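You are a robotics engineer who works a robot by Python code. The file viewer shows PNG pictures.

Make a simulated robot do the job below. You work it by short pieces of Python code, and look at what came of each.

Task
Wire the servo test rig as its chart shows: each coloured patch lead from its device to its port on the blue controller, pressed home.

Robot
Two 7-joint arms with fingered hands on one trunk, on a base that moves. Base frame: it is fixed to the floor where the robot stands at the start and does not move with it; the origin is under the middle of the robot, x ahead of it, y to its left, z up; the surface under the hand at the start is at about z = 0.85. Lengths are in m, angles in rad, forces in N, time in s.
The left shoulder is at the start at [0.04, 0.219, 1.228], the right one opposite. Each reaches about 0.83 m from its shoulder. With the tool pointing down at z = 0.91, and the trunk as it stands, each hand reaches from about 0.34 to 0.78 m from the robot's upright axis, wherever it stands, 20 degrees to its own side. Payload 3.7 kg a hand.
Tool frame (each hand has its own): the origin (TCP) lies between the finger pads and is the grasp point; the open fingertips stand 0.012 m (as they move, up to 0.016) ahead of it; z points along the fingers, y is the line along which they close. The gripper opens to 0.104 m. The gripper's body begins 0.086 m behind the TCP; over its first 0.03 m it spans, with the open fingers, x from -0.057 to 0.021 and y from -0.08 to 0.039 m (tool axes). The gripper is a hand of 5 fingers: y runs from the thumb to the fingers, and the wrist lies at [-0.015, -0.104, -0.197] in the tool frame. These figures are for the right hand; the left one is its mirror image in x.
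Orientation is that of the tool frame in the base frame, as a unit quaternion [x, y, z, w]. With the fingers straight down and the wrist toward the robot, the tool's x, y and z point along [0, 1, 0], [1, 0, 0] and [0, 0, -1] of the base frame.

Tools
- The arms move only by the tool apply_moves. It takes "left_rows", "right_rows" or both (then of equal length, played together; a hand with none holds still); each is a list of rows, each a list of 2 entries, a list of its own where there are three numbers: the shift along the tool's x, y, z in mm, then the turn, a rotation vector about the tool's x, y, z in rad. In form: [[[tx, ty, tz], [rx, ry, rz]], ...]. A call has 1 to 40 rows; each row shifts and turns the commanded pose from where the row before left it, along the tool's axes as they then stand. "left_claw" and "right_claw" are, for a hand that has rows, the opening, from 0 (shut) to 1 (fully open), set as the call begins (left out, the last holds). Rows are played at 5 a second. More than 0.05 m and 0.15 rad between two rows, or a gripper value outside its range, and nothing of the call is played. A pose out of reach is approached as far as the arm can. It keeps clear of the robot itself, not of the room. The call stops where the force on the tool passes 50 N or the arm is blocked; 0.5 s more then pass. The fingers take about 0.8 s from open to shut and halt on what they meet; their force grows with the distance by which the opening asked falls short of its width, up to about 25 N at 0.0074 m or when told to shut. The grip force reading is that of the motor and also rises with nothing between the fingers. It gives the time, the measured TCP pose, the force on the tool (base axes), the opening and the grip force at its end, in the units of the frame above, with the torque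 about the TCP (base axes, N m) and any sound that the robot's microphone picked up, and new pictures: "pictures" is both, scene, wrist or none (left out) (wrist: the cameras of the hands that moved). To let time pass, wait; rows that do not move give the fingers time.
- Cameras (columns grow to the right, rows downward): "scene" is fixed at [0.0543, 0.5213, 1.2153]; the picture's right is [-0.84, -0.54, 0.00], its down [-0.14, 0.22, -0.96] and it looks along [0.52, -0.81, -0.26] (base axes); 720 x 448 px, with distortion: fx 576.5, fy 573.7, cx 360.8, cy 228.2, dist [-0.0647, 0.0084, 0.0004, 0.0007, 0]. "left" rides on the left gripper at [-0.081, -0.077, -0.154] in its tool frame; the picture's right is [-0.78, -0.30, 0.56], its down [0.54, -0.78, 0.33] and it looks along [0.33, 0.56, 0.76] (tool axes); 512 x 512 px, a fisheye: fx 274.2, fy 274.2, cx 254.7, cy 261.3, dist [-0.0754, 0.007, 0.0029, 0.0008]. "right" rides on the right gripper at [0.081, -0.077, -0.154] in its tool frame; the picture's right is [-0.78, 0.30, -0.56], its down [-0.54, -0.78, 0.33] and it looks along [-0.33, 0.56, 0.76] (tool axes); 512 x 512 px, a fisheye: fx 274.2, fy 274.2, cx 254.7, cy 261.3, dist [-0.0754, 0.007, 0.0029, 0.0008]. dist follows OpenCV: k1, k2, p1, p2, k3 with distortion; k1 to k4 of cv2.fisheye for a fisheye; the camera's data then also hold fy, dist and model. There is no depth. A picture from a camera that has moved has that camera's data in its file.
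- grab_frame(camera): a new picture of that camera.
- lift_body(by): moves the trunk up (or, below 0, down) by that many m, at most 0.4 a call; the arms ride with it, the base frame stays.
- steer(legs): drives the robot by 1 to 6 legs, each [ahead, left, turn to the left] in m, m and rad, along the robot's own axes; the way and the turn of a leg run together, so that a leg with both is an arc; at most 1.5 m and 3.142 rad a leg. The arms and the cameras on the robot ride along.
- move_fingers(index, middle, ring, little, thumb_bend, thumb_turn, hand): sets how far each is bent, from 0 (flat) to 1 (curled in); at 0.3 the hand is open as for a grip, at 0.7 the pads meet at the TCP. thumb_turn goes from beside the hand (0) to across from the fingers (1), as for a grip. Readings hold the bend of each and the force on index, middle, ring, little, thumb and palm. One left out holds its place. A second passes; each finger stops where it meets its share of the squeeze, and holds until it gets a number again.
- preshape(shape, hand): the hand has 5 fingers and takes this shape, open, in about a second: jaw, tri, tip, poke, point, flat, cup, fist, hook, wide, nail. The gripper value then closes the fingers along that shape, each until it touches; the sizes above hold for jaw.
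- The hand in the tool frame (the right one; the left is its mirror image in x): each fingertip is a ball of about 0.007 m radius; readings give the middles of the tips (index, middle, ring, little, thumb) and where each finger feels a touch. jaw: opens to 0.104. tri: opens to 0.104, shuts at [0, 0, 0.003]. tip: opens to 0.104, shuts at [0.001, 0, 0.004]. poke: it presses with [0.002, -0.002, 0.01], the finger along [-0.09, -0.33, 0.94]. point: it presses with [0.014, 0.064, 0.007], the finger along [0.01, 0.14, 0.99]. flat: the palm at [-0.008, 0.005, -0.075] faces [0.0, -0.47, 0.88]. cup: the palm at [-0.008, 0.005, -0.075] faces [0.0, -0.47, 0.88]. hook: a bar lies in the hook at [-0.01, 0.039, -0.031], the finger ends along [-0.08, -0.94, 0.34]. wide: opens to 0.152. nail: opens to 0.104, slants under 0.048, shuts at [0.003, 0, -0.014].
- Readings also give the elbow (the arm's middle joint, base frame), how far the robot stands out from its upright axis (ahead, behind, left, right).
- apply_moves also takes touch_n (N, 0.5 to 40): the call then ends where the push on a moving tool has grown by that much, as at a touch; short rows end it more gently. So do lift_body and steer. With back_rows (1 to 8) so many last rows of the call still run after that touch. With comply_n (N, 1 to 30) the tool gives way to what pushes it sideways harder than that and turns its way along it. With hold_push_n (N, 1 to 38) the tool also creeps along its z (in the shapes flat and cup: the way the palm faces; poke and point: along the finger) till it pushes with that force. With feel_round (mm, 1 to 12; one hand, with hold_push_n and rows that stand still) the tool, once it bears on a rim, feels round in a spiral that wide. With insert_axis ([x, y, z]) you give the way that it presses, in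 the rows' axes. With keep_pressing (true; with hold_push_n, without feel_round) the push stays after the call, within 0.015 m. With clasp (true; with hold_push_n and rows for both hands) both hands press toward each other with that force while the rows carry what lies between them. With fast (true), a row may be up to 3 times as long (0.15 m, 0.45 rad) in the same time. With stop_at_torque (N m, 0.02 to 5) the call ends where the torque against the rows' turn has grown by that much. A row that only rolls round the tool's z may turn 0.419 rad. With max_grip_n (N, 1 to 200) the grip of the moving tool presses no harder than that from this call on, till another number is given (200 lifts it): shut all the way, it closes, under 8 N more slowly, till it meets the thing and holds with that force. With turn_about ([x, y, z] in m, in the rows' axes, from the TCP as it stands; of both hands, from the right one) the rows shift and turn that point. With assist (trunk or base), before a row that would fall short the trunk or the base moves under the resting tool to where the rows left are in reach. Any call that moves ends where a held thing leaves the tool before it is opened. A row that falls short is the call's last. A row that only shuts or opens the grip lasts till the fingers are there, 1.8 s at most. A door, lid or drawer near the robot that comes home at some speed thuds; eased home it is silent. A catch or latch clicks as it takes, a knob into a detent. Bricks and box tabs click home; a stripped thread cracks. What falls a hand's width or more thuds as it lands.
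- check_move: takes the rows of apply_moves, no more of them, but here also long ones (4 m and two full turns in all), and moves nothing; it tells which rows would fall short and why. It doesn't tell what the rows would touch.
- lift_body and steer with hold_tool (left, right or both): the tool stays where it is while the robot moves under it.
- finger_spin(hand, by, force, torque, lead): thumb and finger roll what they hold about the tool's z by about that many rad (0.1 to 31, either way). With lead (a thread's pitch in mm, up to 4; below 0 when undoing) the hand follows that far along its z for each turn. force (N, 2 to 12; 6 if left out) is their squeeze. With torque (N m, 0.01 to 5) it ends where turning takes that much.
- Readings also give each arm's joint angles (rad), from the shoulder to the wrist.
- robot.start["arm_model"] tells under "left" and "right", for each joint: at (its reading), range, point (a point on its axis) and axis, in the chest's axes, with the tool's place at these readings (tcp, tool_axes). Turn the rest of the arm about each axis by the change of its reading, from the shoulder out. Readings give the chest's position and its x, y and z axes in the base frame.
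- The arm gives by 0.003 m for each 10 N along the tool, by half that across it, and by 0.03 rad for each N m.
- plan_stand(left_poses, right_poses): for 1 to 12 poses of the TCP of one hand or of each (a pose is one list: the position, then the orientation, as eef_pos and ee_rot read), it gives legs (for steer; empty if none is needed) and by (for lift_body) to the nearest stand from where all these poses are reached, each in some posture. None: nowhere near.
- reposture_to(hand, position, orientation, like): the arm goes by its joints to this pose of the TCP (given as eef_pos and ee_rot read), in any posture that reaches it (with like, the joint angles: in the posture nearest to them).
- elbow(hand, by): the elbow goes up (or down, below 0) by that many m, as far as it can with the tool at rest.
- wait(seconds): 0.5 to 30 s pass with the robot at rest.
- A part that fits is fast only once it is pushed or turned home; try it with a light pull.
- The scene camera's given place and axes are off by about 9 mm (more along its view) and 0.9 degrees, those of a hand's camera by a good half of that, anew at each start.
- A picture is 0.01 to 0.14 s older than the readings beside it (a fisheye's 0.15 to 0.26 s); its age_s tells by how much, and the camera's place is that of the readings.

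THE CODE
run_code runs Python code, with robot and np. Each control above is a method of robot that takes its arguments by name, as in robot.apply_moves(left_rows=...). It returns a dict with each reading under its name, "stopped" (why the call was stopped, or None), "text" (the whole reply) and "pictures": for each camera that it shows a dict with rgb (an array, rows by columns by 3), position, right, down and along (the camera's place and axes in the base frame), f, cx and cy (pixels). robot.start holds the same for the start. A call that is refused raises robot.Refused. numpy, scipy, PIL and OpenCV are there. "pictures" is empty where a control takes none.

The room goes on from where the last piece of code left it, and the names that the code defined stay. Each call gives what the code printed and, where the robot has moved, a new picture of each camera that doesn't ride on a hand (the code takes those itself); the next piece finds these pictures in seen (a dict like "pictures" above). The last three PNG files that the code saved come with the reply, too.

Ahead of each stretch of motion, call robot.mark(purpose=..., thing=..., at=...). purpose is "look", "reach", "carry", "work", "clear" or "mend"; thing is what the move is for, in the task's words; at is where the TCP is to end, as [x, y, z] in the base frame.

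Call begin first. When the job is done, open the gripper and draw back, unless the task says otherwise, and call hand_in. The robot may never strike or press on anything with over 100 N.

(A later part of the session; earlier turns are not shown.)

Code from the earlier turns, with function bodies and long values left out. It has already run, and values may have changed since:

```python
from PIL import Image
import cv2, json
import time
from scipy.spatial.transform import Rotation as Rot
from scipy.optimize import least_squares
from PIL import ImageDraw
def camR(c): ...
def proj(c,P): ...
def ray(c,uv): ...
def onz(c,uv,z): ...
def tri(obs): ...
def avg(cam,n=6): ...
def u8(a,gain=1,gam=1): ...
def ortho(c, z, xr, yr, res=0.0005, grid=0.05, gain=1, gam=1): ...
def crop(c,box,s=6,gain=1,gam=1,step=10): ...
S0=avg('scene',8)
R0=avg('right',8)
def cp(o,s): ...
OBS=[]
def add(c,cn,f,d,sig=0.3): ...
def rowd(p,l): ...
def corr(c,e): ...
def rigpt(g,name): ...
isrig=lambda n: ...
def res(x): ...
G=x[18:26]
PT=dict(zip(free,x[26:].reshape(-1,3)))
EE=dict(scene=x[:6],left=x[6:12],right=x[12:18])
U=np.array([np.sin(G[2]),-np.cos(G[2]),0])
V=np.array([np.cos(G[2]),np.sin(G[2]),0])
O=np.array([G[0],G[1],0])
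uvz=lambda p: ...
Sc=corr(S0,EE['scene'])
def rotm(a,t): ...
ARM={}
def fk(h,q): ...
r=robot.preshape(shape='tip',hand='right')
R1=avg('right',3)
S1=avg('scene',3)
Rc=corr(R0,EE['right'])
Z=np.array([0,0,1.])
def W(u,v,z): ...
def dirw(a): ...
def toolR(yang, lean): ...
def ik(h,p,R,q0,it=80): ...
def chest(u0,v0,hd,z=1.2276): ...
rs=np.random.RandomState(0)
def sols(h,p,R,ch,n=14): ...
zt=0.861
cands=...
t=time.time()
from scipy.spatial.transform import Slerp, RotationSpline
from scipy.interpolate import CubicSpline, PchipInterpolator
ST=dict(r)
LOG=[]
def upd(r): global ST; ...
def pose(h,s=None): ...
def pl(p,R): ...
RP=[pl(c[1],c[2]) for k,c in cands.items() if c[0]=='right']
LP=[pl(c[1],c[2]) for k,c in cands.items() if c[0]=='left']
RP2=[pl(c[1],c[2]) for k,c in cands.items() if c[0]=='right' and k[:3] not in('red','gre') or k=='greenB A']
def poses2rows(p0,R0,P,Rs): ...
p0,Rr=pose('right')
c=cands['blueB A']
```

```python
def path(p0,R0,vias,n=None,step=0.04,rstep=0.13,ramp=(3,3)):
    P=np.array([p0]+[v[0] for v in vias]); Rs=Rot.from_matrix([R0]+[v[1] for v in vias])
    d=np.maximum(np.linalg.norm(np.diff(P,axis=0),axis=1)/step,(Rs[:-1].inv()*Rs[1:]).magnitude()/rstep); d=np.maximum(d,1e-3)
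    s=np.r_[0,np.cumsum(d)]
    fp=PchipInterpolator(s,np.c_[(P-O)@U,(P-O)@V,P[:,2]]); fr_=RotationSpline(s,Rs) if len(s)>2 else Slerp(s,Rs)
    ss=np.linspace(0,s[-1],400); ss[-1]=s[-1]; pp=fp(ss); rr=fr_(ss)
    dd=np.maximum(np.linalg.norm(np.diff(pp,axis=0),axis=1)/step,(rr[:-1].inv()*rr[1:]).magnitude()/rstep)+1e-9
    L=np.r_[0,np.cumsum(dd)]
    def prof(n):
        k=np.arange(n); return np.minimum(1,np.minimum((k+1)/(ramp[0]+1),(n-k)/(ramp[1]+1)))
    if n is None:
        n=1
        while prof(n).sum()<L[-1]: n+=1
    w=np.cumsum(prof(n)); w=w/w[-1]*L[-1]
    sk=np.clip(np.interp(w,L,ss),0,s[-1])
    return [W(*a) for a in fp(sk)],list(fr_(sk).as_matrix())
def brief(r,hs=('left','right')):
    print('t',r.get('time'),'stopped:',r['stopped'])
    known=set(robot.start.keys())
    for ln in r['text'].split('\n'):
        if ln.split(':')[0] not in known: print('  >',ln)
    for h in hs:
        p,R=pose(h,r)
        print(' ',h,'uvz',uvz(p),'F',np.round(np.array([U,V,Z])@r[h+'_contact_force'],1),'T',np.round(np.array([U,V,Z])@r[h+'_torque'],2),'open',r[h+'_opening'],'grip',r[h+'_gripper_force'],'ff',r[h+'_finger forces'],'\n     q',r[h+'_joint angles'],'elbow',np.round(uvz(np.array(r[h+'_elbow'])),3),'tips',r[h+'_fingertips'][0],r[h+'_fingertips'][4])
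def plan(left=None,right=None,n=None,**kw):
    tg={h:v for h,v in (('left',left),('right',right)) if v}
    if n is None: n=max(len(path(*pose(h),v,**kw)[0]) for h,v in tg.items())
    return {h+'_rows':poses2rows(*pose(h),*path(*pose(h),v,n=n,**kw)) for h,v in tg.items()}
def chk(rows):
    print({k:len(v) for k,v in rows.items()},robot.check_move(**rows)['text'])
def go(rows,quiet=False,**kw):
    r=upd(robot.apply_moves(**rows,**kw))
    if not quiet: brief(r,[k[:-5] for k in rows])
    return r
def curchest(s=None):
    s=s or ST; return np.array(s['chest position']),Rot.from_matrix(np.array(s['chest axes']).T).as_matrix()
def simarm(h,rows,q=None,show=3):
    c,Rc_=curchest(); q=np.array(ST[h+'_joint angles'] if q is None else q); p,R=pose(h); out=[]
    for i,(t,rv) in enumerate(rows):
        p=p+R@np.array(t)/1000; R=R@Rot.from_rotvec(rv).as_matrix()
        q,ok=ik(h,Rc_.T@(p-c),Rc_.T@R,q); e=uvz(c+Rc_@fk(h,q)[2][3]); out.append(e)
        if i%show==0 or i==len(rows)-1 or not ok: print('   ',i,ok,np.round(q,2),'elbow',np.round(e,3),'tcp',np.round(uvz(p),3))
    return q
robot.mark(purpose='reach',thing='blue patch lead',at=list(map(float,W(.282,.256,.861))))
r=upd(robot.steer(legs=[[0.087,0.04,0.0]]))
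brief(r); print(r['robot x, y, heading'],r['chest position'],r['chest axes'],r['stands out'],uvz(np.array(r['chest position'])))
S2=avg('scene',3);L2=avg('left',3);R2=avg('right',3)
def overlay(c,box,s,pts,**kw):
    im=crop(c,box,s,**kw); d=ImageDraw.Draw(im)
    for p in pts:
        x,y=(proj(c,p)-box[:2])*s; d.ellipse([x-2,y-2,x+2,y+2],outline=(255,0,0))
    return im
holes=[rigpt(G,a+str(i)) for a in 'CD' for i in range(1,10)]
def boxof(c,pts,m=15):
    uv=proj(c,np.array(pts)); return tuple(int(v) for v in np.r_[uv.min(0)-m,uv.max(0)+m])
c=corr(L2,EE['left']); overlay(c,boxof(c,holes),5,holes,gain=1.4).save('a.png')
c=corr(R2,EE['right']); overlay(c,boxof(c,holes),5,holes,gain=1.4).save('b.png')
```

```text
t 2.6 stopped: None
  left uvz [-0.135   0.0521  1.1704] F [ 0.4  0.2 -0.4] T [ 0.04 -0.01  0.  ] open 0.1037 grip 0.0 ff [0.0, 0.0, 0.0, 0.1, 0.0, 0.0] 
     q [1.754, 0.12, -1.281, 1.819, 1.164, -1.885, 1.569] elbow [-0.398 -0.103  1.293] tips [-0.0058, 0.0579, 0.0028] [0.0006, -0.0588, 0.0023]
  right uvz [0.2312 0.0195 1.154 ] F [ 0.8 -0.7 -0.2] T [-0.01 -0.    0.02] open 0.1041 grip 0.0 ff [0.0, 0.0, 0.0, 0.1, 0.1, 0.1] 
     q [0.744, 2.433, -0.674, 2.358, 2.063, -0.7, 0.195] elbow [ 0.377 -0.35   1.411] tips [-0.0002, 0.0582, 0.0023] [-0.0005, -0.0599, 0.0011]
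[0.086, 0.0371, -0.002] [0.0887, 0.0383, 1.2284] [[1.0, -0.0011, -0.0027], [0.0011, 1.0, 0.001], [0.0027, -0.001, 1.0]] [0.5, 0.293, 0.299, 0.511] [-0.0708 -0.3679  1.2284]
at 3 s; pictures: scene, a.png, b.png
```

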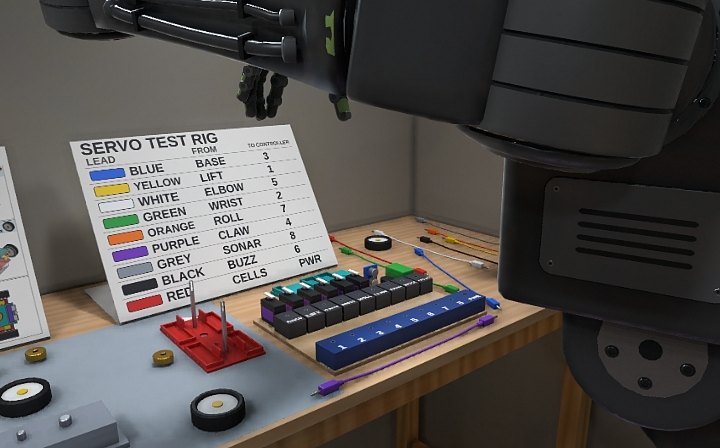

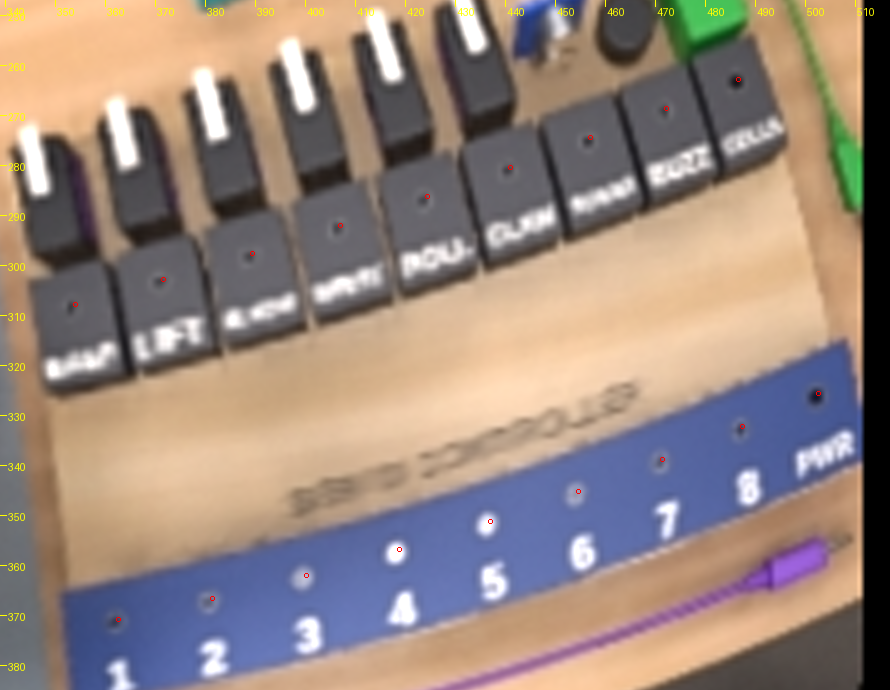

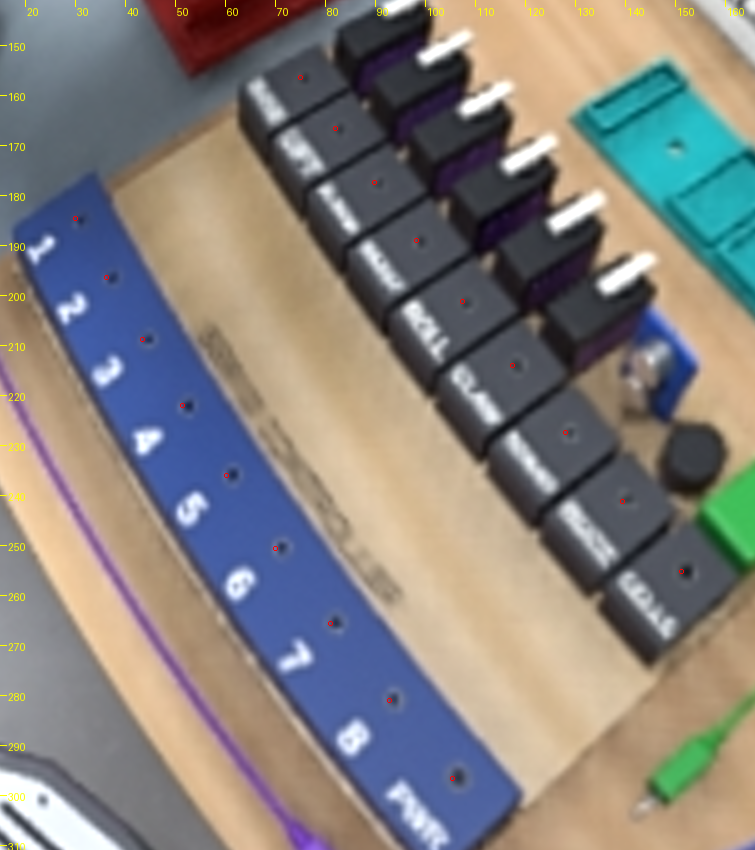

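```python
Rg=toolR(159,43)
rows=plan(right=[(W(.27,.2,1.02),toolR(140,30)),(W(.282,.25,.93),Rg)],left=[(W(0.03,0.03,1.04),toolR(0,-55))])
chk(rows)
for h in('right','left'): print(h); simarm(h,rows[h+'_rows'])
```

```text
{'left_rows': 19, 'right_rows': 19} every row is in reach
left fingertips at the last pose, as now bent (base frame): [[0.421, -0.227, 1.034], [0.43, -0.231, 1.048], [0.436, -0.234, 1.064], [0.43, -0.229, 1.087], [0.457, -0.116, 1.04]]
right fingertips at the last pose, as now bent (base frame): [[0.613, -0.431, 0.93], [0.554, -0.464, 0.972], [0.557, -0.47, 0.989], [0.56, -0.473, 1.002], [0.541, -0.524, 0.93]]
right
    0 True [ 0.73  2.41 -0.69  2.34  2.04 -0.68  0.18] elbow [ 0.377 -0.34   1.41 ] tcp [0.232 0.025 1.152]
    3 True [ 0.58  2.3  -0.66  2.26  1.86 -0.59  0.14] elbow [ 0.388 -0.291  1.408] tcp [0.242 0.07  1.128]
    6 True [ 0.37  2.16 -0.58  2.15  1.61 -0.51  0.09] elbow [ 0.398 -0.233  1.39 ] tcp [0.253 0.125 1.092]
    9 True [ 0.2   1.99 -0.5   2.03  1.37 -0.45  0.  ] elbow [ 0.408 -0.191  1.352] tcp [0.264 0.172 1.051]
    12 True [ 0.06  1.83 -0.44  1.9   1.23 -0.36 -0.21] elbow [ 0.418 -0.167  1.302] tcp [0.272 0.21  1.006]
    15 True [-0.15  1.63 -0.26  1.74  1.4  -0.24 -0.76] elbow [ 0.423 -0.158  1.239] tcp [0.279 0.239 0.957]
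    18 True [-0.13  1.44 -0.2   1.64  1.61 -0.31 -1.24] elbow [ 0.423 -0.166  1.181] tcp [0.282 0.25  0.93 ]
left
    0 True [ 1.75  0.11 -1.29  1.82  1.15 -1.87  1.55] elbow [-0.397 -0.1    1.291] tcp [-0.132  0.052  1.168]
    3 True [ 1.76  0.08 -1.38  1.91  1.03 -1.78  1.42] elbow [-0.388 -0.097  1.291] tcp [-0.109  0.049  1.15 ]
    6 True [ 1.76  0.04 -1.5   2.    0.87 -1.63  1.25] elbow [-0.376 -0.093  1.29 ] tcp [-0.078  0.045  1.126]
    9 True [ 1.77  0.   -1.63  2.06  0.7  -1.47  1.08] elbow [-0.365 -0.09   1.289] tcp [-0.047  0.04   1.101]
    12 True [ 1.78 -0.03 -1.76  2.09  0.53 -1.27  0.9 ] elbow [-0.355 -0.088  1.289] tcp [-0.016  0.036  1.077]
    15 True [ 1.79 -0.07 -1.89  2.07  0.38 -1.05  0.72] elbow [-0.343 -0.086  1.291] tcp [0.015 0.032 1.052]
    18 True [ 1.8  -0.09 -1.95  2.04  0.31 -0.92  0.63] elbow [-0.336 -0.086  1.293] tcp [0.03 0.03 1.04]
at 3 s; pictures: scene
```

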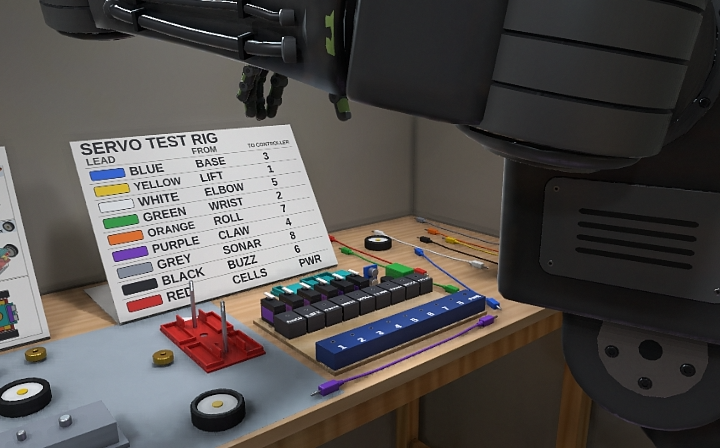

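```python
upd(robot.preshape(shape='tip',hand='left'))
rows=plan(right=[(W(.27,.2,1.02),toolR(140,30)),(W(.282,.25,.93),Rg)],left=[(W(0.03,0.03,1.04),toolR(0,-55))])
r=go(rows,right_claw=0.25,left_claw=0.35)
print(r['right_fingertips'],r['left_fingertips'],r['chest position'])
S3=avg('scene',3);L3=avg('left',3);R3=avg('right',3)
crop(L3,(0,0,512,512),2,gain=1.4,gam=0.8,step=20).save('a.png')
crop(R3,(0,0,512,512),2,gain=1.4,gam=0.8,step=20).save('b.png')
crop(S3,(300,60,560,330),4,gain=1.4,gam=0.8,step=20).save('c.png')
```

```text
t 8.9 stopped: None
  > left joints allow a turn about the tool's z of: [0.698, -1.745]
  > right joints allow a turn about the tool's z of: [0.0, -3.491]
  left uvz [0.0274 0.0311 1.0401] F [ 0.1 -0.4 -0.7] T [-0.02  0.03 -0.01] open 0.038 grip 0.0 ff [0.0, 0.0, 0.1, 0.0, 0.0, 0.0] 
     q [1.646, -0.019, -1.836, 2.053, 0.335, -0.979, 0.421] elbow [-0.356 -0.087  1.244] tips [0.0, 0.0248, 0.0039] [0.0, -0.0259, 0.0027]
  right uvz [0.2791 0.2482 0.9322] F [0.  0.6 0.1] T [0.   0.02 0.04] open 0.0258 grip 0.1 ff [0.0, 0.0, 0.0, 0.0, 0.0, 0.1] 
     q [0.103, 1.515, -0.497, 1.674, 1.611, -0.243, -1.161] elbow [ 0.427 -0.162  1.201] tips [0.0001, 0.0196, 0.0043] [0.0001, -0.0214, 0.0029]
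[[0.0001, 0.0196, 0.0043], [-0.0077, -0.0034, -0.0473], [-0.0246, -0.0063, -0.0544], [-0.0357, -0.0076, -0.0618], [0.0001, -0.0214, 0.0029]] [[0.0, 0.0248, 0.0039], [0.0096, -0.0035, -0.0467], [0.025, -0.0069, -0.055], [0.0355, -0.0082, -0.0622], [0.0, -0.0259, 0.0027]] [0.0869, 0.0358, 1.2266]
at 9 s; pictures: scene, a.png, b.png, c.png
```

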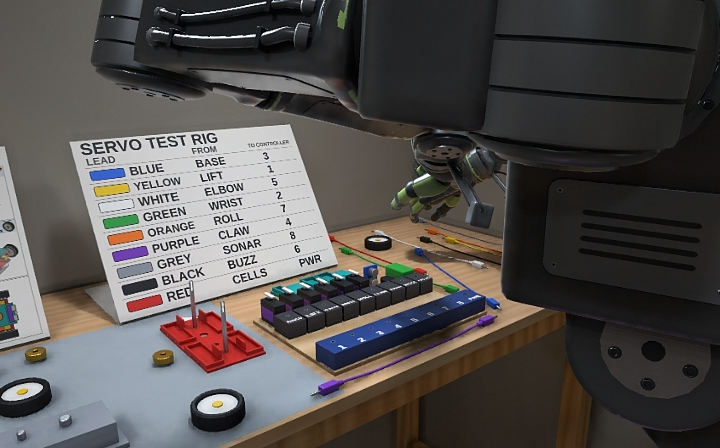

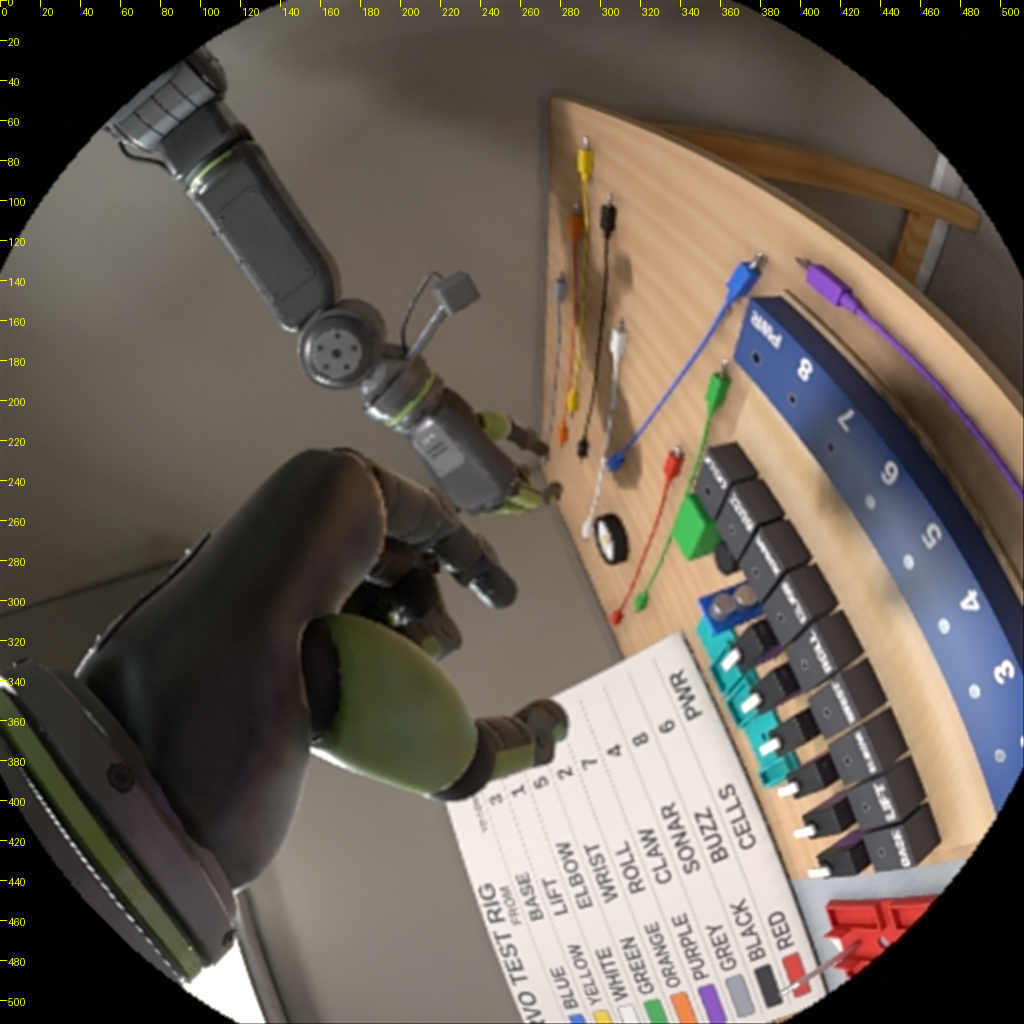

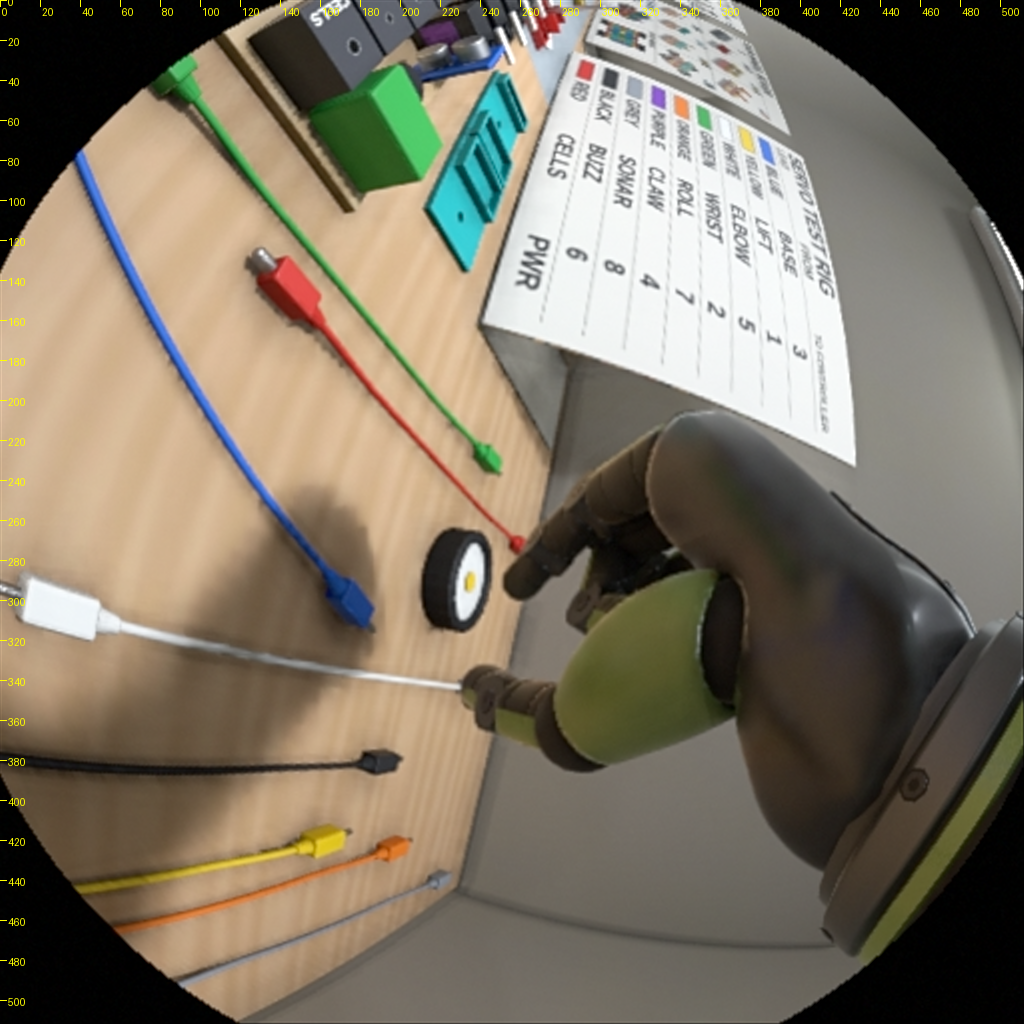

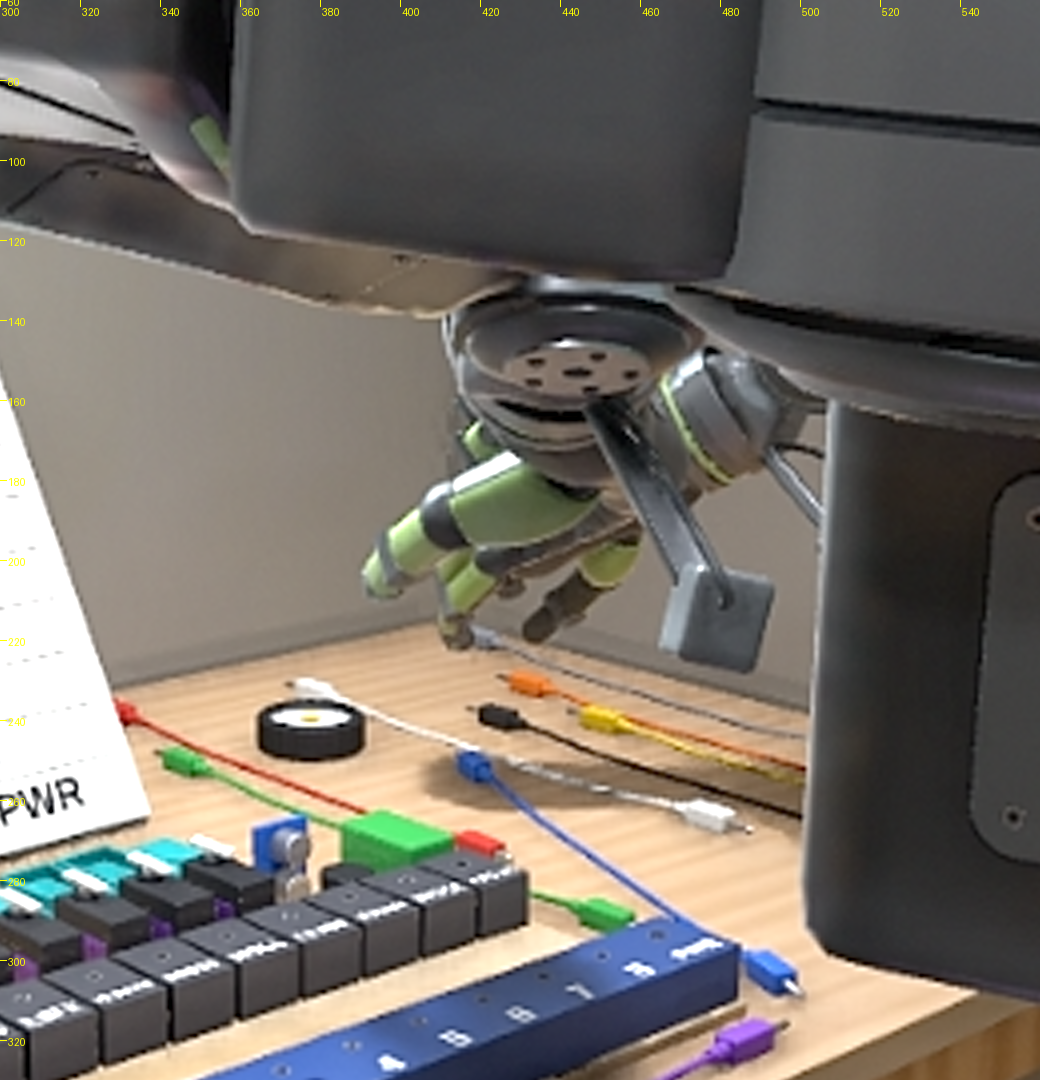

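```python
def sample(c,P):
    uv=proj(c,P).astype(np.float32)
    return cv2.remap(c['rgb'].astype(np.float32),uv[...,0],uv[...,1],cv2.INTER_CUBIC)
def findhole(c,P,rad=0.0055,search=0.003):
    g=np.arange(-rad,rad+1e-9,0.00025); A,B=np.meshgrid(g,g); rr=np.hypot(A,B); m=rr<=rad; bins=(rr[m]/0.0005).astype(int); cnt=np.bincount(bins)
    D=A[...,None]*U+B[...,None]*V
    def sc(o):
        im=sample(c,P+o[0]*U+o[1]*V+D)[m]; im=im-im.mean(0)
        ex=sum((np.bincount(bins,im[:,k])**2/cnt).sum() for k in range(3)); return ex/((im**2).sum()+1e-6),ex
    best=max(((sc((a,b))[1]*sc((a,b))[0],a,b) for a in np.arange(-search,search+1e-9,0.00075) for b in np.arange(-search,search+1e-9,0.00075)))
    from scipy.optimize import minimize
    o=minimize(lambda o:-sc(o*1e-3)[0],np.array(best[1:])*1e3,method='Nelder-Mead',options=dict(xatol=0.02,fatol=1e-4,initial_simplex=np.array(best[1:])*1e3+np.array([[0,0],[.4,0],[0,.4]]))).x*1e-3
    return proj(c,P+o[0]*U+o[1]*V),sc(o)[0],o
def inview(c,P,m=8):
    uv=proj(c,P); return m<uv[0]<c['rgb'].shape[1]-m and m<uv[1]<c['rgb'].shape[0]-m and (c['model']!='fisheye' or np.hypot(uv[0]-255.5,uv[1]-255.5)<275)
names=[a+str(i) for a in 'CD' for i in range(1,10)]
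AUTO={}
for nm,c0,cn in(('L2',L2,'left'),('R2',R2,'right'),('L3',L3,'left'),('R3',R3,'right')):
    c=corr(c0,EE[cn]); AUTO[nm]={}
    for n in names:
        if inview(c,rigpt(G,n)):
            uv,s,o=findhole(c,rigpt(G,n)); AUTO[nm][n]=(uv,s)
            print(nm,n,np.round(uv,1),round(s,2),np.round(o*1000,1),end=' | ')
    print()
def tipsW(h,s=None):
    s=s or ST; p,R=pose(h,s); return p+np.array(s[h+'_fingertips'])@R.T
c=corr(R3,EE['right']); overlay(c,(140,250,310,390),8,list(tipsW('right')[[0,4]])+[PT['blueB'],PT['hub'],PT['blackB']],gain=1.5,gam=0.8).save('a.png')
overlay(c,(0,0,280,330),4,[PT[k] for k in PT]+holes,gain=1.3).save('b.png')
c=corr(L3,EE['left']); overlay(c,(220,60,440,390),4,list(tipsW('left')[[0,4]])+list(tipsW('right')[[0,4]])+[PT[k] for k in PT]+holes,gain=1.5,gam=0.8).save('c.png')
```

```text
L2 C1 [361.9 371.3] 0.73 [-1.4 -0.4] | L2 C2 [380.7 367.4] 0.81 [-1.3 -0.7] | L2 C3 [399.5 362.6] 0.98 [-1.3 -0.5] | L2 C4 [418.1 357.6] 0.99 [-1.4 -0.6] | L2 C5 [436.3 351.9] 0.98 [-1.5 -0.5] | L2 C6 [454.  345.8] 0.96 [-1.5 -0.5] | L2 C7 [470.9 339.4] 0.85 [-1.4 -0.3] | L2 C8 [487.  332.9] 0.9 [-1.3 -0.5] | L2 C9 [502.1 326.3] 0.96 [-1.2 -0.6] | L2 D1 [353.1 308.5] 0.84 [-1.7 -0.6] | L2 D2 [370.9 303.4] 0.89 [-1.6 -0.4] | L2 D3 [388.8 298.3] 0.89 [-1.5 -0.7] | L2 D4 [406.4 292.7] 0.87 [-1.4 -0.6] | L2 D5 [423.5 287. ] 0.83 [-1.9 -0.6] | L2 D6 [440.4 281. ] 0.91 [-1.5 -0.4] | L2 D7 [456.5 275.3] 0.92 [-1.5 -0.8] | L2 D8 [471.7 269.1] 0.83 [-1.6 -0.3] | L2 D9 [486.1 263.3] 0.95 [-1.3 -0.4] | 
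R2 C1 [ 31.3 184.8] 0.75 [1.9 2. ] | R2 C2 [ 37.5 196.5] 0.9 [1.5 1.9] | R2 C3 [ 44.6 208.7] 0.88 [1.1 2. ] | R2 C4 [ 52.7 222.1] 0.9 [1.4 1.9] | R2 C5 [ 61.5 235.9] 0.93 [1.2 2. ] | R2 C6 [ 71.4 250.5] 0.88 [1.2 1.8] | R2 C7 [ 82.1 265.4] 0.9 [0.8 1.8] | R2 C8 [ 93.7 280.8] 0.9 [0.6 1.4] | R2 C9 [106.6 296.4] 0.97 [0.8 1.8] | R2 D1 [ 76.  156.7] 0.88 [1.8 1.4] | R2 D2 [ 83.  166.8] 0.89 [1.5 1.4] | R2 D3 [ 90.9 177.7] 0.76 [1.4 1.6] | R2 D4 [ 99.4 189.2] 0.76 [1.3 1.7] | R2 D5 [108.3 201.6] 0.83 [1.2 1. ] | R2 D6 [118.3 214.1] 0.84 [0.8 1.4] | R2 D7 [129.  227.5] 0.74 [1.  1.4] | R2 D8 [140.5 240.7] 0.66 [0.5 2.2] | R2 D9 [152.2 255.2] 0.9 [0.8 1.2] | 
L3 C2 [496.6 368.8] 0.08 [-2.9  2.1] | L3 C3 [481.  326.9] 0.28 [4.3 0.2] | L3 C4 [468.7 301.9] 0.05 [-3.9 -0.2] | L3 C5 [448.9 267.5] 0.11 [-2.1 -0.4] | L3 C6 [425.8 230.1] 0.28 [ 4.1 -2.7] | L3 C7 [411.7 214.8] 0.06 [-7.3 -0.4] | L3 C8 [386.8 188.6] 0.24 [-0.2  2.6] | L3 C9 [367.9 161. ] 0.26 [ 4.6 -4.3] | L3 D1 [435.5 415.2] 0.34 [3.9 2.6] | L3 D2 [431.7 390.6] 0.29 [ 3.4 -7. ] | L3 D3 [418.9 367.5] 0.25 [ 3.4 -1.2] | L3 D4 [406.3 345.8] 0.38 [1.6 4. ] | L3 D5 [397.6 318.9] 0.32 [ 1.5 -3.8] | L3 D6 [385.8 295. ] 0.29 [ 0.7 -5.4] | L3 D7 [372.3 274.7] 0.31 [-0.3 -1.8] | L3 D8 [358.6 257.4] 0.33 [-1.1  4.8] | L3 D9 [347.6 233.9] 0.11 [ 0.2 -2.3] | 
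R3 D9 [185.   14.6] 0.28 [-0.9 -1.3] |
at 9 s; pictures: a.png, b.png, c.png
```

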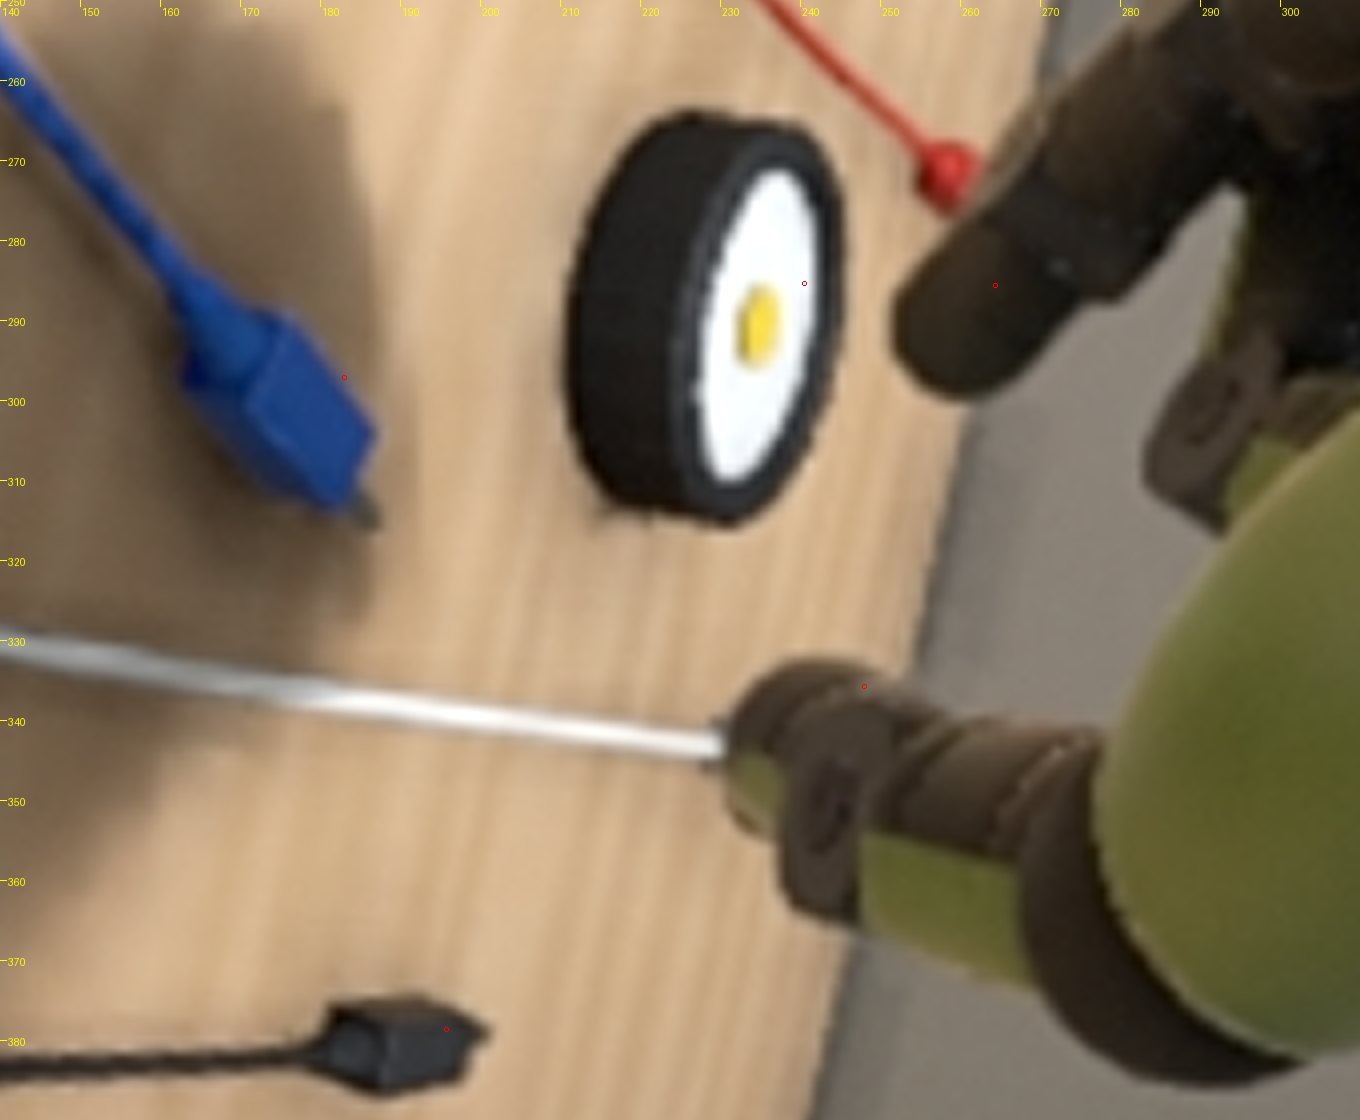

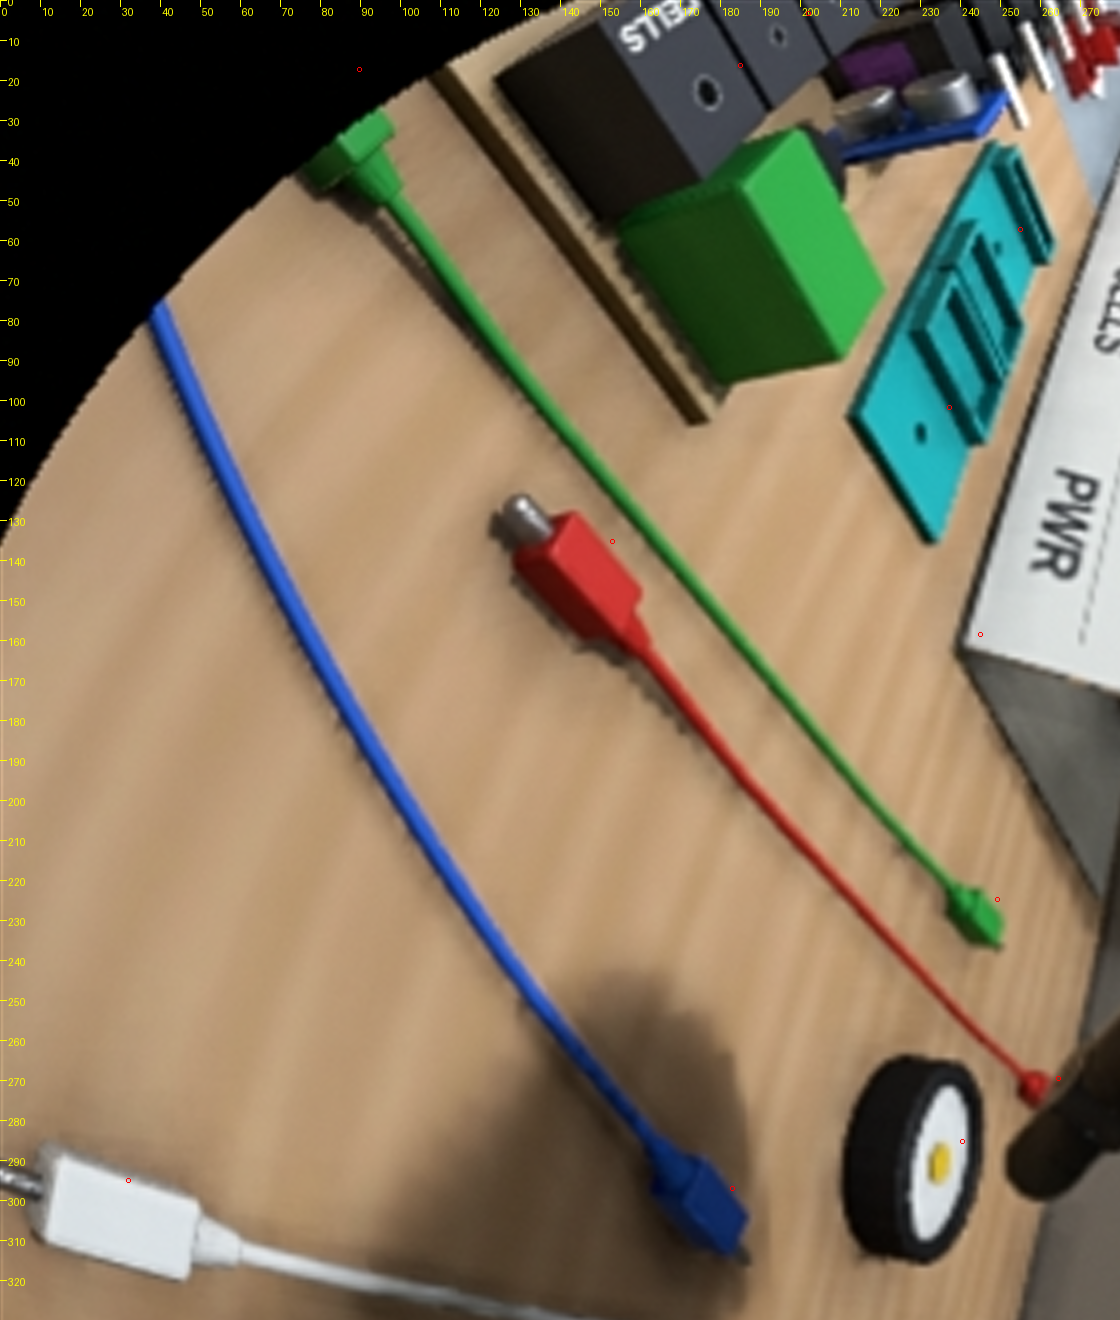

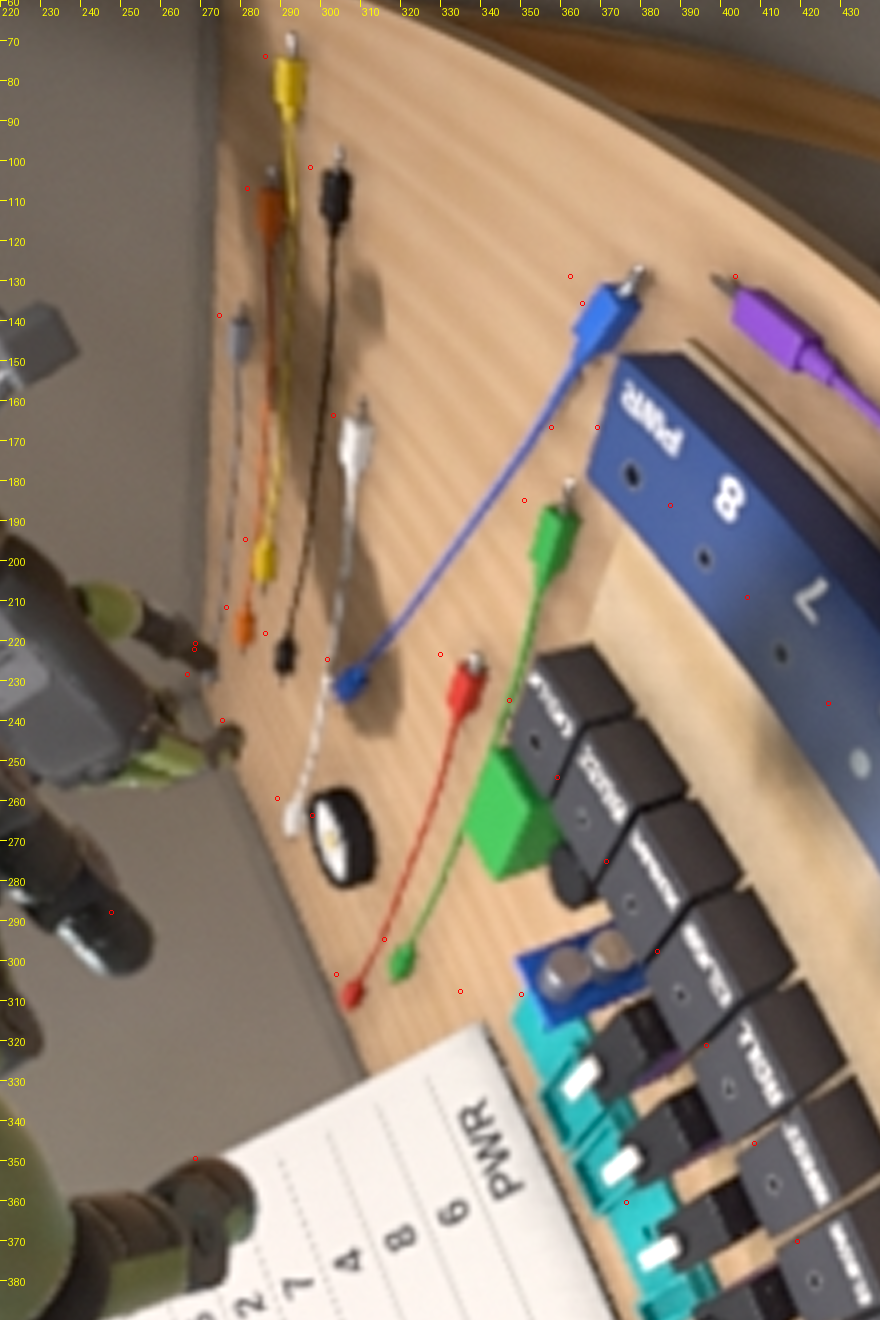

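```python
for nm,c0,cn in(('L2',L2,'left'),('R2',R2,'right')):
    for n,(uv,s) in AUTO[nm].items():
        if s>0.8: OBS.append((c0,cn,n,uv,0.3))
add(R3,'right',cp((140,250),8),dict(hub=(759,326),blueB=(279,410),blackB=(397,1045)),0.7)
add(R3,'right',cp((0,0),4),dict(D9=(707,92),D8=(779,36),teal2=(921,433),teal1=(997,248),chartBR=(960,650),redA=(578,580),greenB=(980,918),redB=(1033,1086),whiteA=(122,1217)),0.7)
add(R3,'right',cp((0,0),2),dict(chartTR=(856,465),yellowB=(323,841),orangeB=(394,849),greyB=(440,880)),0.8)
f=cp((220,60),4)
add(L3,'left',f,dict(C9=(632,475),C8=(704,558),C7=(781,653),C6=(860,764),D9=(535,741),D8=(582,815),D7=(631,904),D6=(681,995),D5=(729,1089),D4=(773,1185),D3=(814,1280)),0.4)
add(L3,'left',f,dict(cBR=(585,473),cFR=(617,353),blueA=(606,314),purpleB=(776,328),greenA=(554,537),redA=(467,687),whiteA=(356,441),blackA=(336,197),yellowA=(290,82),orangeA=(270,209),greyA=(240,340),blueB=(349,686),blackB=(286,658),yellowB=(265,559),orangeB=(245,627),greenB=(401,962),redB=(352,996),hub=(330,840),chartBR=(482,1021)),0.7)
add(L3,'left',cp((0,0),2),dict(C5=(908,562),C4=(944,626),C3=(974,691),C2=(1000,755),tabFR=(552,97)),0.5)
TIPS=[(R3,'right',tipsW('right')[0],np.array(cp((140,250),8)(958,334))),(R3,'right',tipsW('right')[4],np.array(cp((140,250),8)(812,748))),
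      (L3,'left',tipsW('left')[0],np.array(f(120,943))),(L3,'left',tipsW('left')[4],np.array(f(215,1200)))]
def BA(intr=False,posesig=(0.0005,0.001),tipsig=1.5,verbose=True):
    free=sorted({o[2] for o in OBS if not isrig(o[2])})
    views=[]; 
    for o in OBS:
        if not any(o[0] is v[0] for v in views): views.append((o[0],o[1]))
    grp=[[o for o in OBS if o[0] is v[0]] for v in views]
    nv=len(views)
    x0=np.r_[np.zeros(18),G,np.zeros(6),np.zeros(6*nv),np.concatenate([PT[n] for n in free])]
    def cam(x,i):
        c,cn=views[i]; k=['scene','left','right'].index(cn)
        d=corr(c,x[6*k:6*k+6]+x[32+6*i:38+6*i])
        if k: a=x[26+3*(k-1):29+3*(k-1)]; d['f']=c['f']+a[0]; d['fy']=c['fy']+a[0]; d['cx']=c['cx']+a[1]; d['cy']=c['cy']+a[2]
        return d
    def res(x,split=False):
        g=x[18:26]; P=dict(zip(free,x[32+6*nv:].reshape(-1,3))); r=[]; parts=[]
        for i in range(nv):
            c=cam(x,i); pts=np.array([rigpt(g,o[2]) if isrig(o[2]) else P[o[2]] for o in grp[i]])
            e=proj(c,pts)-np.array([o[3] for o in grp[i]]); parts.append(e)
            r+=list((e/np.array([o[4] for o in grp[i]])[:,None]).ravel())
            r+=list(x[32+6*i:38+6*i]/np.repeat(posesig,3)*(1 if views[i][1]!='scene' else 100))
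            for t in TIPS:
                if t[0] is views[i][0]:
                    x2=x.copy(); x2[32+6*i:38+6*i]=0; e=proj(cam(x2,i),t[2])-t[3]; r+=list(e/tipsig); parts.append(e[None])
        r+=list(x[:6]/[.005,.005,.008,.009,.009,.009])
        for k in(6,12): r+=list(x[k:k+6]/[.004,.004,.005,.008,.008,.008])
        r+=list(x[26:32]/(5 if intr else 0.001))
        zs=np.array([P[n][2] for n in free if n[-1] in 'AB' and n[0]!='c']); r+=list((zs-zs.mean())/0.0005)
        return parts if split else np.array(r)
    so=least_squares(res,x0,loss='soft_l1',x_scale='jac'); x=so.x
    if verbose:
        print('cost',so.cost); print(x[:18].reshape(3,6)); print(x[18:26],np.degrees(x[20]),x[26:32]); print(x[32:32+6*nv].reshape(-1,6))
        print([ (len(p),np.round(np.sqrt((p**2).mean()),2)) if len(p)>1 else np.round(p[0],1) for p in res(x,True)])
    return x,dict(zip(free,x[32+6*nv:].reshape(-1,3)))
xa,Pa=BA(False); xb,Pb=BA(True)
```

```text
cost 61.210432044518335
[[-0.0046 -0.0002 -0.0043  0.0015 -0.0208 -0.0015]
 [-0.002  -0.0076  0.0051  0.0019 -0.0074  0.0008]
 [ 0.0018 -0.0004  0.0098  0.0036 -0.002  -0.0054]]
[ 0.4295 -0.1349 -0.2873  0.0321  0.1083  0.8813  0.8811 -0.    ] -16.460973570550987 [-0.  0.  0. -0.  0.  0.]
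[[-0.     -0.     -0.      0.     -0.     -0.    ]
 [ 0.0002  0.0003  0.0001 -0.0012  0.0002  0.0002]
 [-0.0001 -0.      0.     -0.0003 -0.      0.    ]
 [ 0.0002 -0.0002  0.0001  0.0003  0.0003 -0.0002]
 [-0.0004 -0.0004 -0.0012  0.0008 -0.0026  0.0004]
 [ 0.0002  0.0004  0.0015 -0.0003  0.0013 -0.0004]
 [-0.0002 -0.0004 -0.0001  0.0008 -0.0004 -0.0001]]
[(44, np.float64(0.22)), (41, np.float64(0.23)), (44, np.float64(0.21)), (17, np.float64(0.08)), (13, np.float64(0.1)), (16, np.float64(0.55)), array([ 0.4, -0.2]), array([1. , 0.3]), (35, np.float64(0.38)), array([-0.3,  0.9]), array([-2.6,  0.3])]
cost 60.37421289683046
[[-0.0039  0.0003 -0.0052  0.002  -0.0217 -0.0017]
 [-0.0017 -0.0079  0.0052 -0.0011 -0.0054  0.0009]
 [ 0.0016 -0.0002  0.0107  0.0026  0.0006 -0.0061]]
[ 0.4293 -0.1349 -0.2859  0.0321  0.1084  0.8811  0.8809  0.    ] -16.38050498832908 [-0.4091  0.7407  0.5387 -0.5977  0.4688  0.3249]
[[-0.      0.     -0.      0.     -0.     -0.    ]
 [ 0.0002  0.0003  0.0001 -0.0013  0.0003  0.0002]
 [-0.0001 -0.      0.0001 -0.0003  0.      0.    ]
 [ 0.0002 -0.0002  0.0001  0.0003  0.0002 -0.0002]
 [-0.0004 -0.0004 -0.0013  0.0008 -0.0026  0.0004]
 [ 0.0003  0.0005  0.0012 -0.0004  0.0012 -0.0005]
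 [-0.0001 -0.0005 -0.0001  0.0009 -0.0003 -0.0001]]
[(44, np.float64(0.22)), (41, np.float64(0.24)), (44, np.float64(0.21)), (17, np.float64(0.08)), (13, np.float64(0.1)), (16, np.float64(0.53)), array([ 0.4, -0.3]), array([0.9, 0.3]), (35, np.float64(0.35)), array([-0.3,  0.9]), array([-2.7,  0.3])]
at 9 s; pictures: none, as the robot has not moved
```

```python
G=xa[18:26].copy(); PT.update(Pa); EE=dict(scene=xa[:6],left=xa[6:12],right=xa[12:18])
U=np.array([np.sin(G[2]),-np.cos(G[2]),0]); V=np.array([np.cos(G[2]),np.sin(G[2]),0]); O=np.array([G[0],G[1],0])
holes=[rigpt(G,n) for n in names]
for n in PT: print(n,np.round(uvz(PT[n]),4),end='; ')
DIM=dict(L=0.024,w=0.011,h=0.011,pin=0.014,pr=0.00175,boot=0.008)
def plugwire(p,R,dim=None):
    # plug frame: z toward the pin, origin at body centre
    d=dim or DIM; a,b,l=d['h']/2,d['w']/2,d['L']/2; segs=[]
    C=lambda i,j,k:p+R@np.array([i*a,j*b,k*l])
    for i in(-1,1):
        for j in(-1,1):
            segs+= [(C(i,j,-1),C(i,j,1)),(C(i,-1,j),C(i,1,j)),(C(-1,i,j),C(1,i,j))]
    segs.append((p+R[:,2]*l,p+R[:,2]*(l+d['pin']))); segs.append((p-R[:,2]*l,p-R[:,2]*(l+d['boot'])))
    return segs
def flatR(ang): z=dirw(ang); return np.stack([Z,np.cross(z,Z),z],1)
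def wire(c,ctr,half,s,segs=(),pts=(),gain=1.4,gam=0.8,step=10):
    uv=proj(c,ctr); box=(int(uv[0]-half),int(uv[1]-half),int(uv[0]-half)+2*half,int(uv[1]-half)+2*half)
    im=crop(c,box,s,gain=gain,gam=gam,step=step); d=ImageDraw.Draw(im,'RGBA')
    for a,b in segs:
        q=(proj(c,np.array([a,b]))-box[:2])*s; d.line([tuple(q[0]),tuple(q[1])],fill=(255,0,255,200))
    for p in pts:
        x,y=(proj(c,p)-box[:2])*s; d.ellipse([x-2,y-2,x+2,y+2],outline=(255,0,0))
    return im
def hcat(ims,cols=None):
    cols=cols or len(ims); w=max(i.width for i in ims); h=max(i.height for i in ims); rws=-(-len(ims)//cols)
    o=Image.new('RGB',(w*cols,h*rws))
    for k,i in enumerate(ims): o.paste(i,(k%cols*w,k//cols*h))
    return o
def leadang(col):
    d=uvz(PT[col+'B'])-uvz(PT[col+'A']); return np.degrees(np.arctan2(d[1],d[0]))
def lying(n): return PT[n],flatR(leadang(n[:-1])+(180 if n[-1]=='A' else 0))
Rc=corr(R3,EE['right']); Lc=corr(L3,EE['left']); Sc=corr(S0,EE['scene'])
hcat([wire(c,PT[n],h,480//(2*h),plugwire(*lying(n))) for c,n,h in((Rc,'whiteA',40),(Rc,'redA',30),(Rc,'blueB',24),(Lc,'purpleB',24),(Lc,'blueA',24),(Sc,'purpleA',24))],3).save('a.png')
```

```text
blackA [0.3568 0.0193 0.8567]; blackB [0.361  0.3141 0.8565]; blueA [ 0.18   -0.0172  0.8567]; blueB [0.2855 0.2586 0.8566]; cBL [-0.1458  0.0135  0.8802]; cBR [0.1462 0.0133 0.8807]; cFL [-0.1453 -0.0269  0.8803]; cFR [ 0.1457 -0.0275  0.8811]; chartBL [-0.31    0.2964  0.8535]; chartBR [0.1119 0.3062 0.8543]; chartTL [-0.3132  0.444   1.116 ]; chartTR [0.1072 0.4523 1.1171]; greenA [0.1758 0.0672 0.8568]; greenB [0.175  0.3614 0.8567]; greyA [0.4565 0.1502 0.8566]; greyB [0.4807 0.4474 0.8566]; hub [0.2539 0.3488 0.8683]; orangeA [0.4247 0.056  0.8567]; orangeB [0.4245 0.3515 0.8566]; purpleA [-0.1757 -0.0542  0.8567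]; purpleB [ 0.119  -0.0524  0.8568]; redA [0.1979 0.1654 0.8567]; redB [0.204  0.4583 0.8566]; tabFR [ 0.5136 -0.0745  0.8491]; teal1 [-0.0208  0.2389  0.8555]; teal2 [0.0789 0.244  0.8558]; whiteA [0.3142 0.1267 0.8567]; whiteB [0.3167 0.4207 0.8568]; yellowA [ 0.4091 -0.022   0.8567]; yellowB [0.4008 0.2729 0.8566]; tabBR [0.5082 0.4911 0.8584];
at 9 s; pictures: a.png
```

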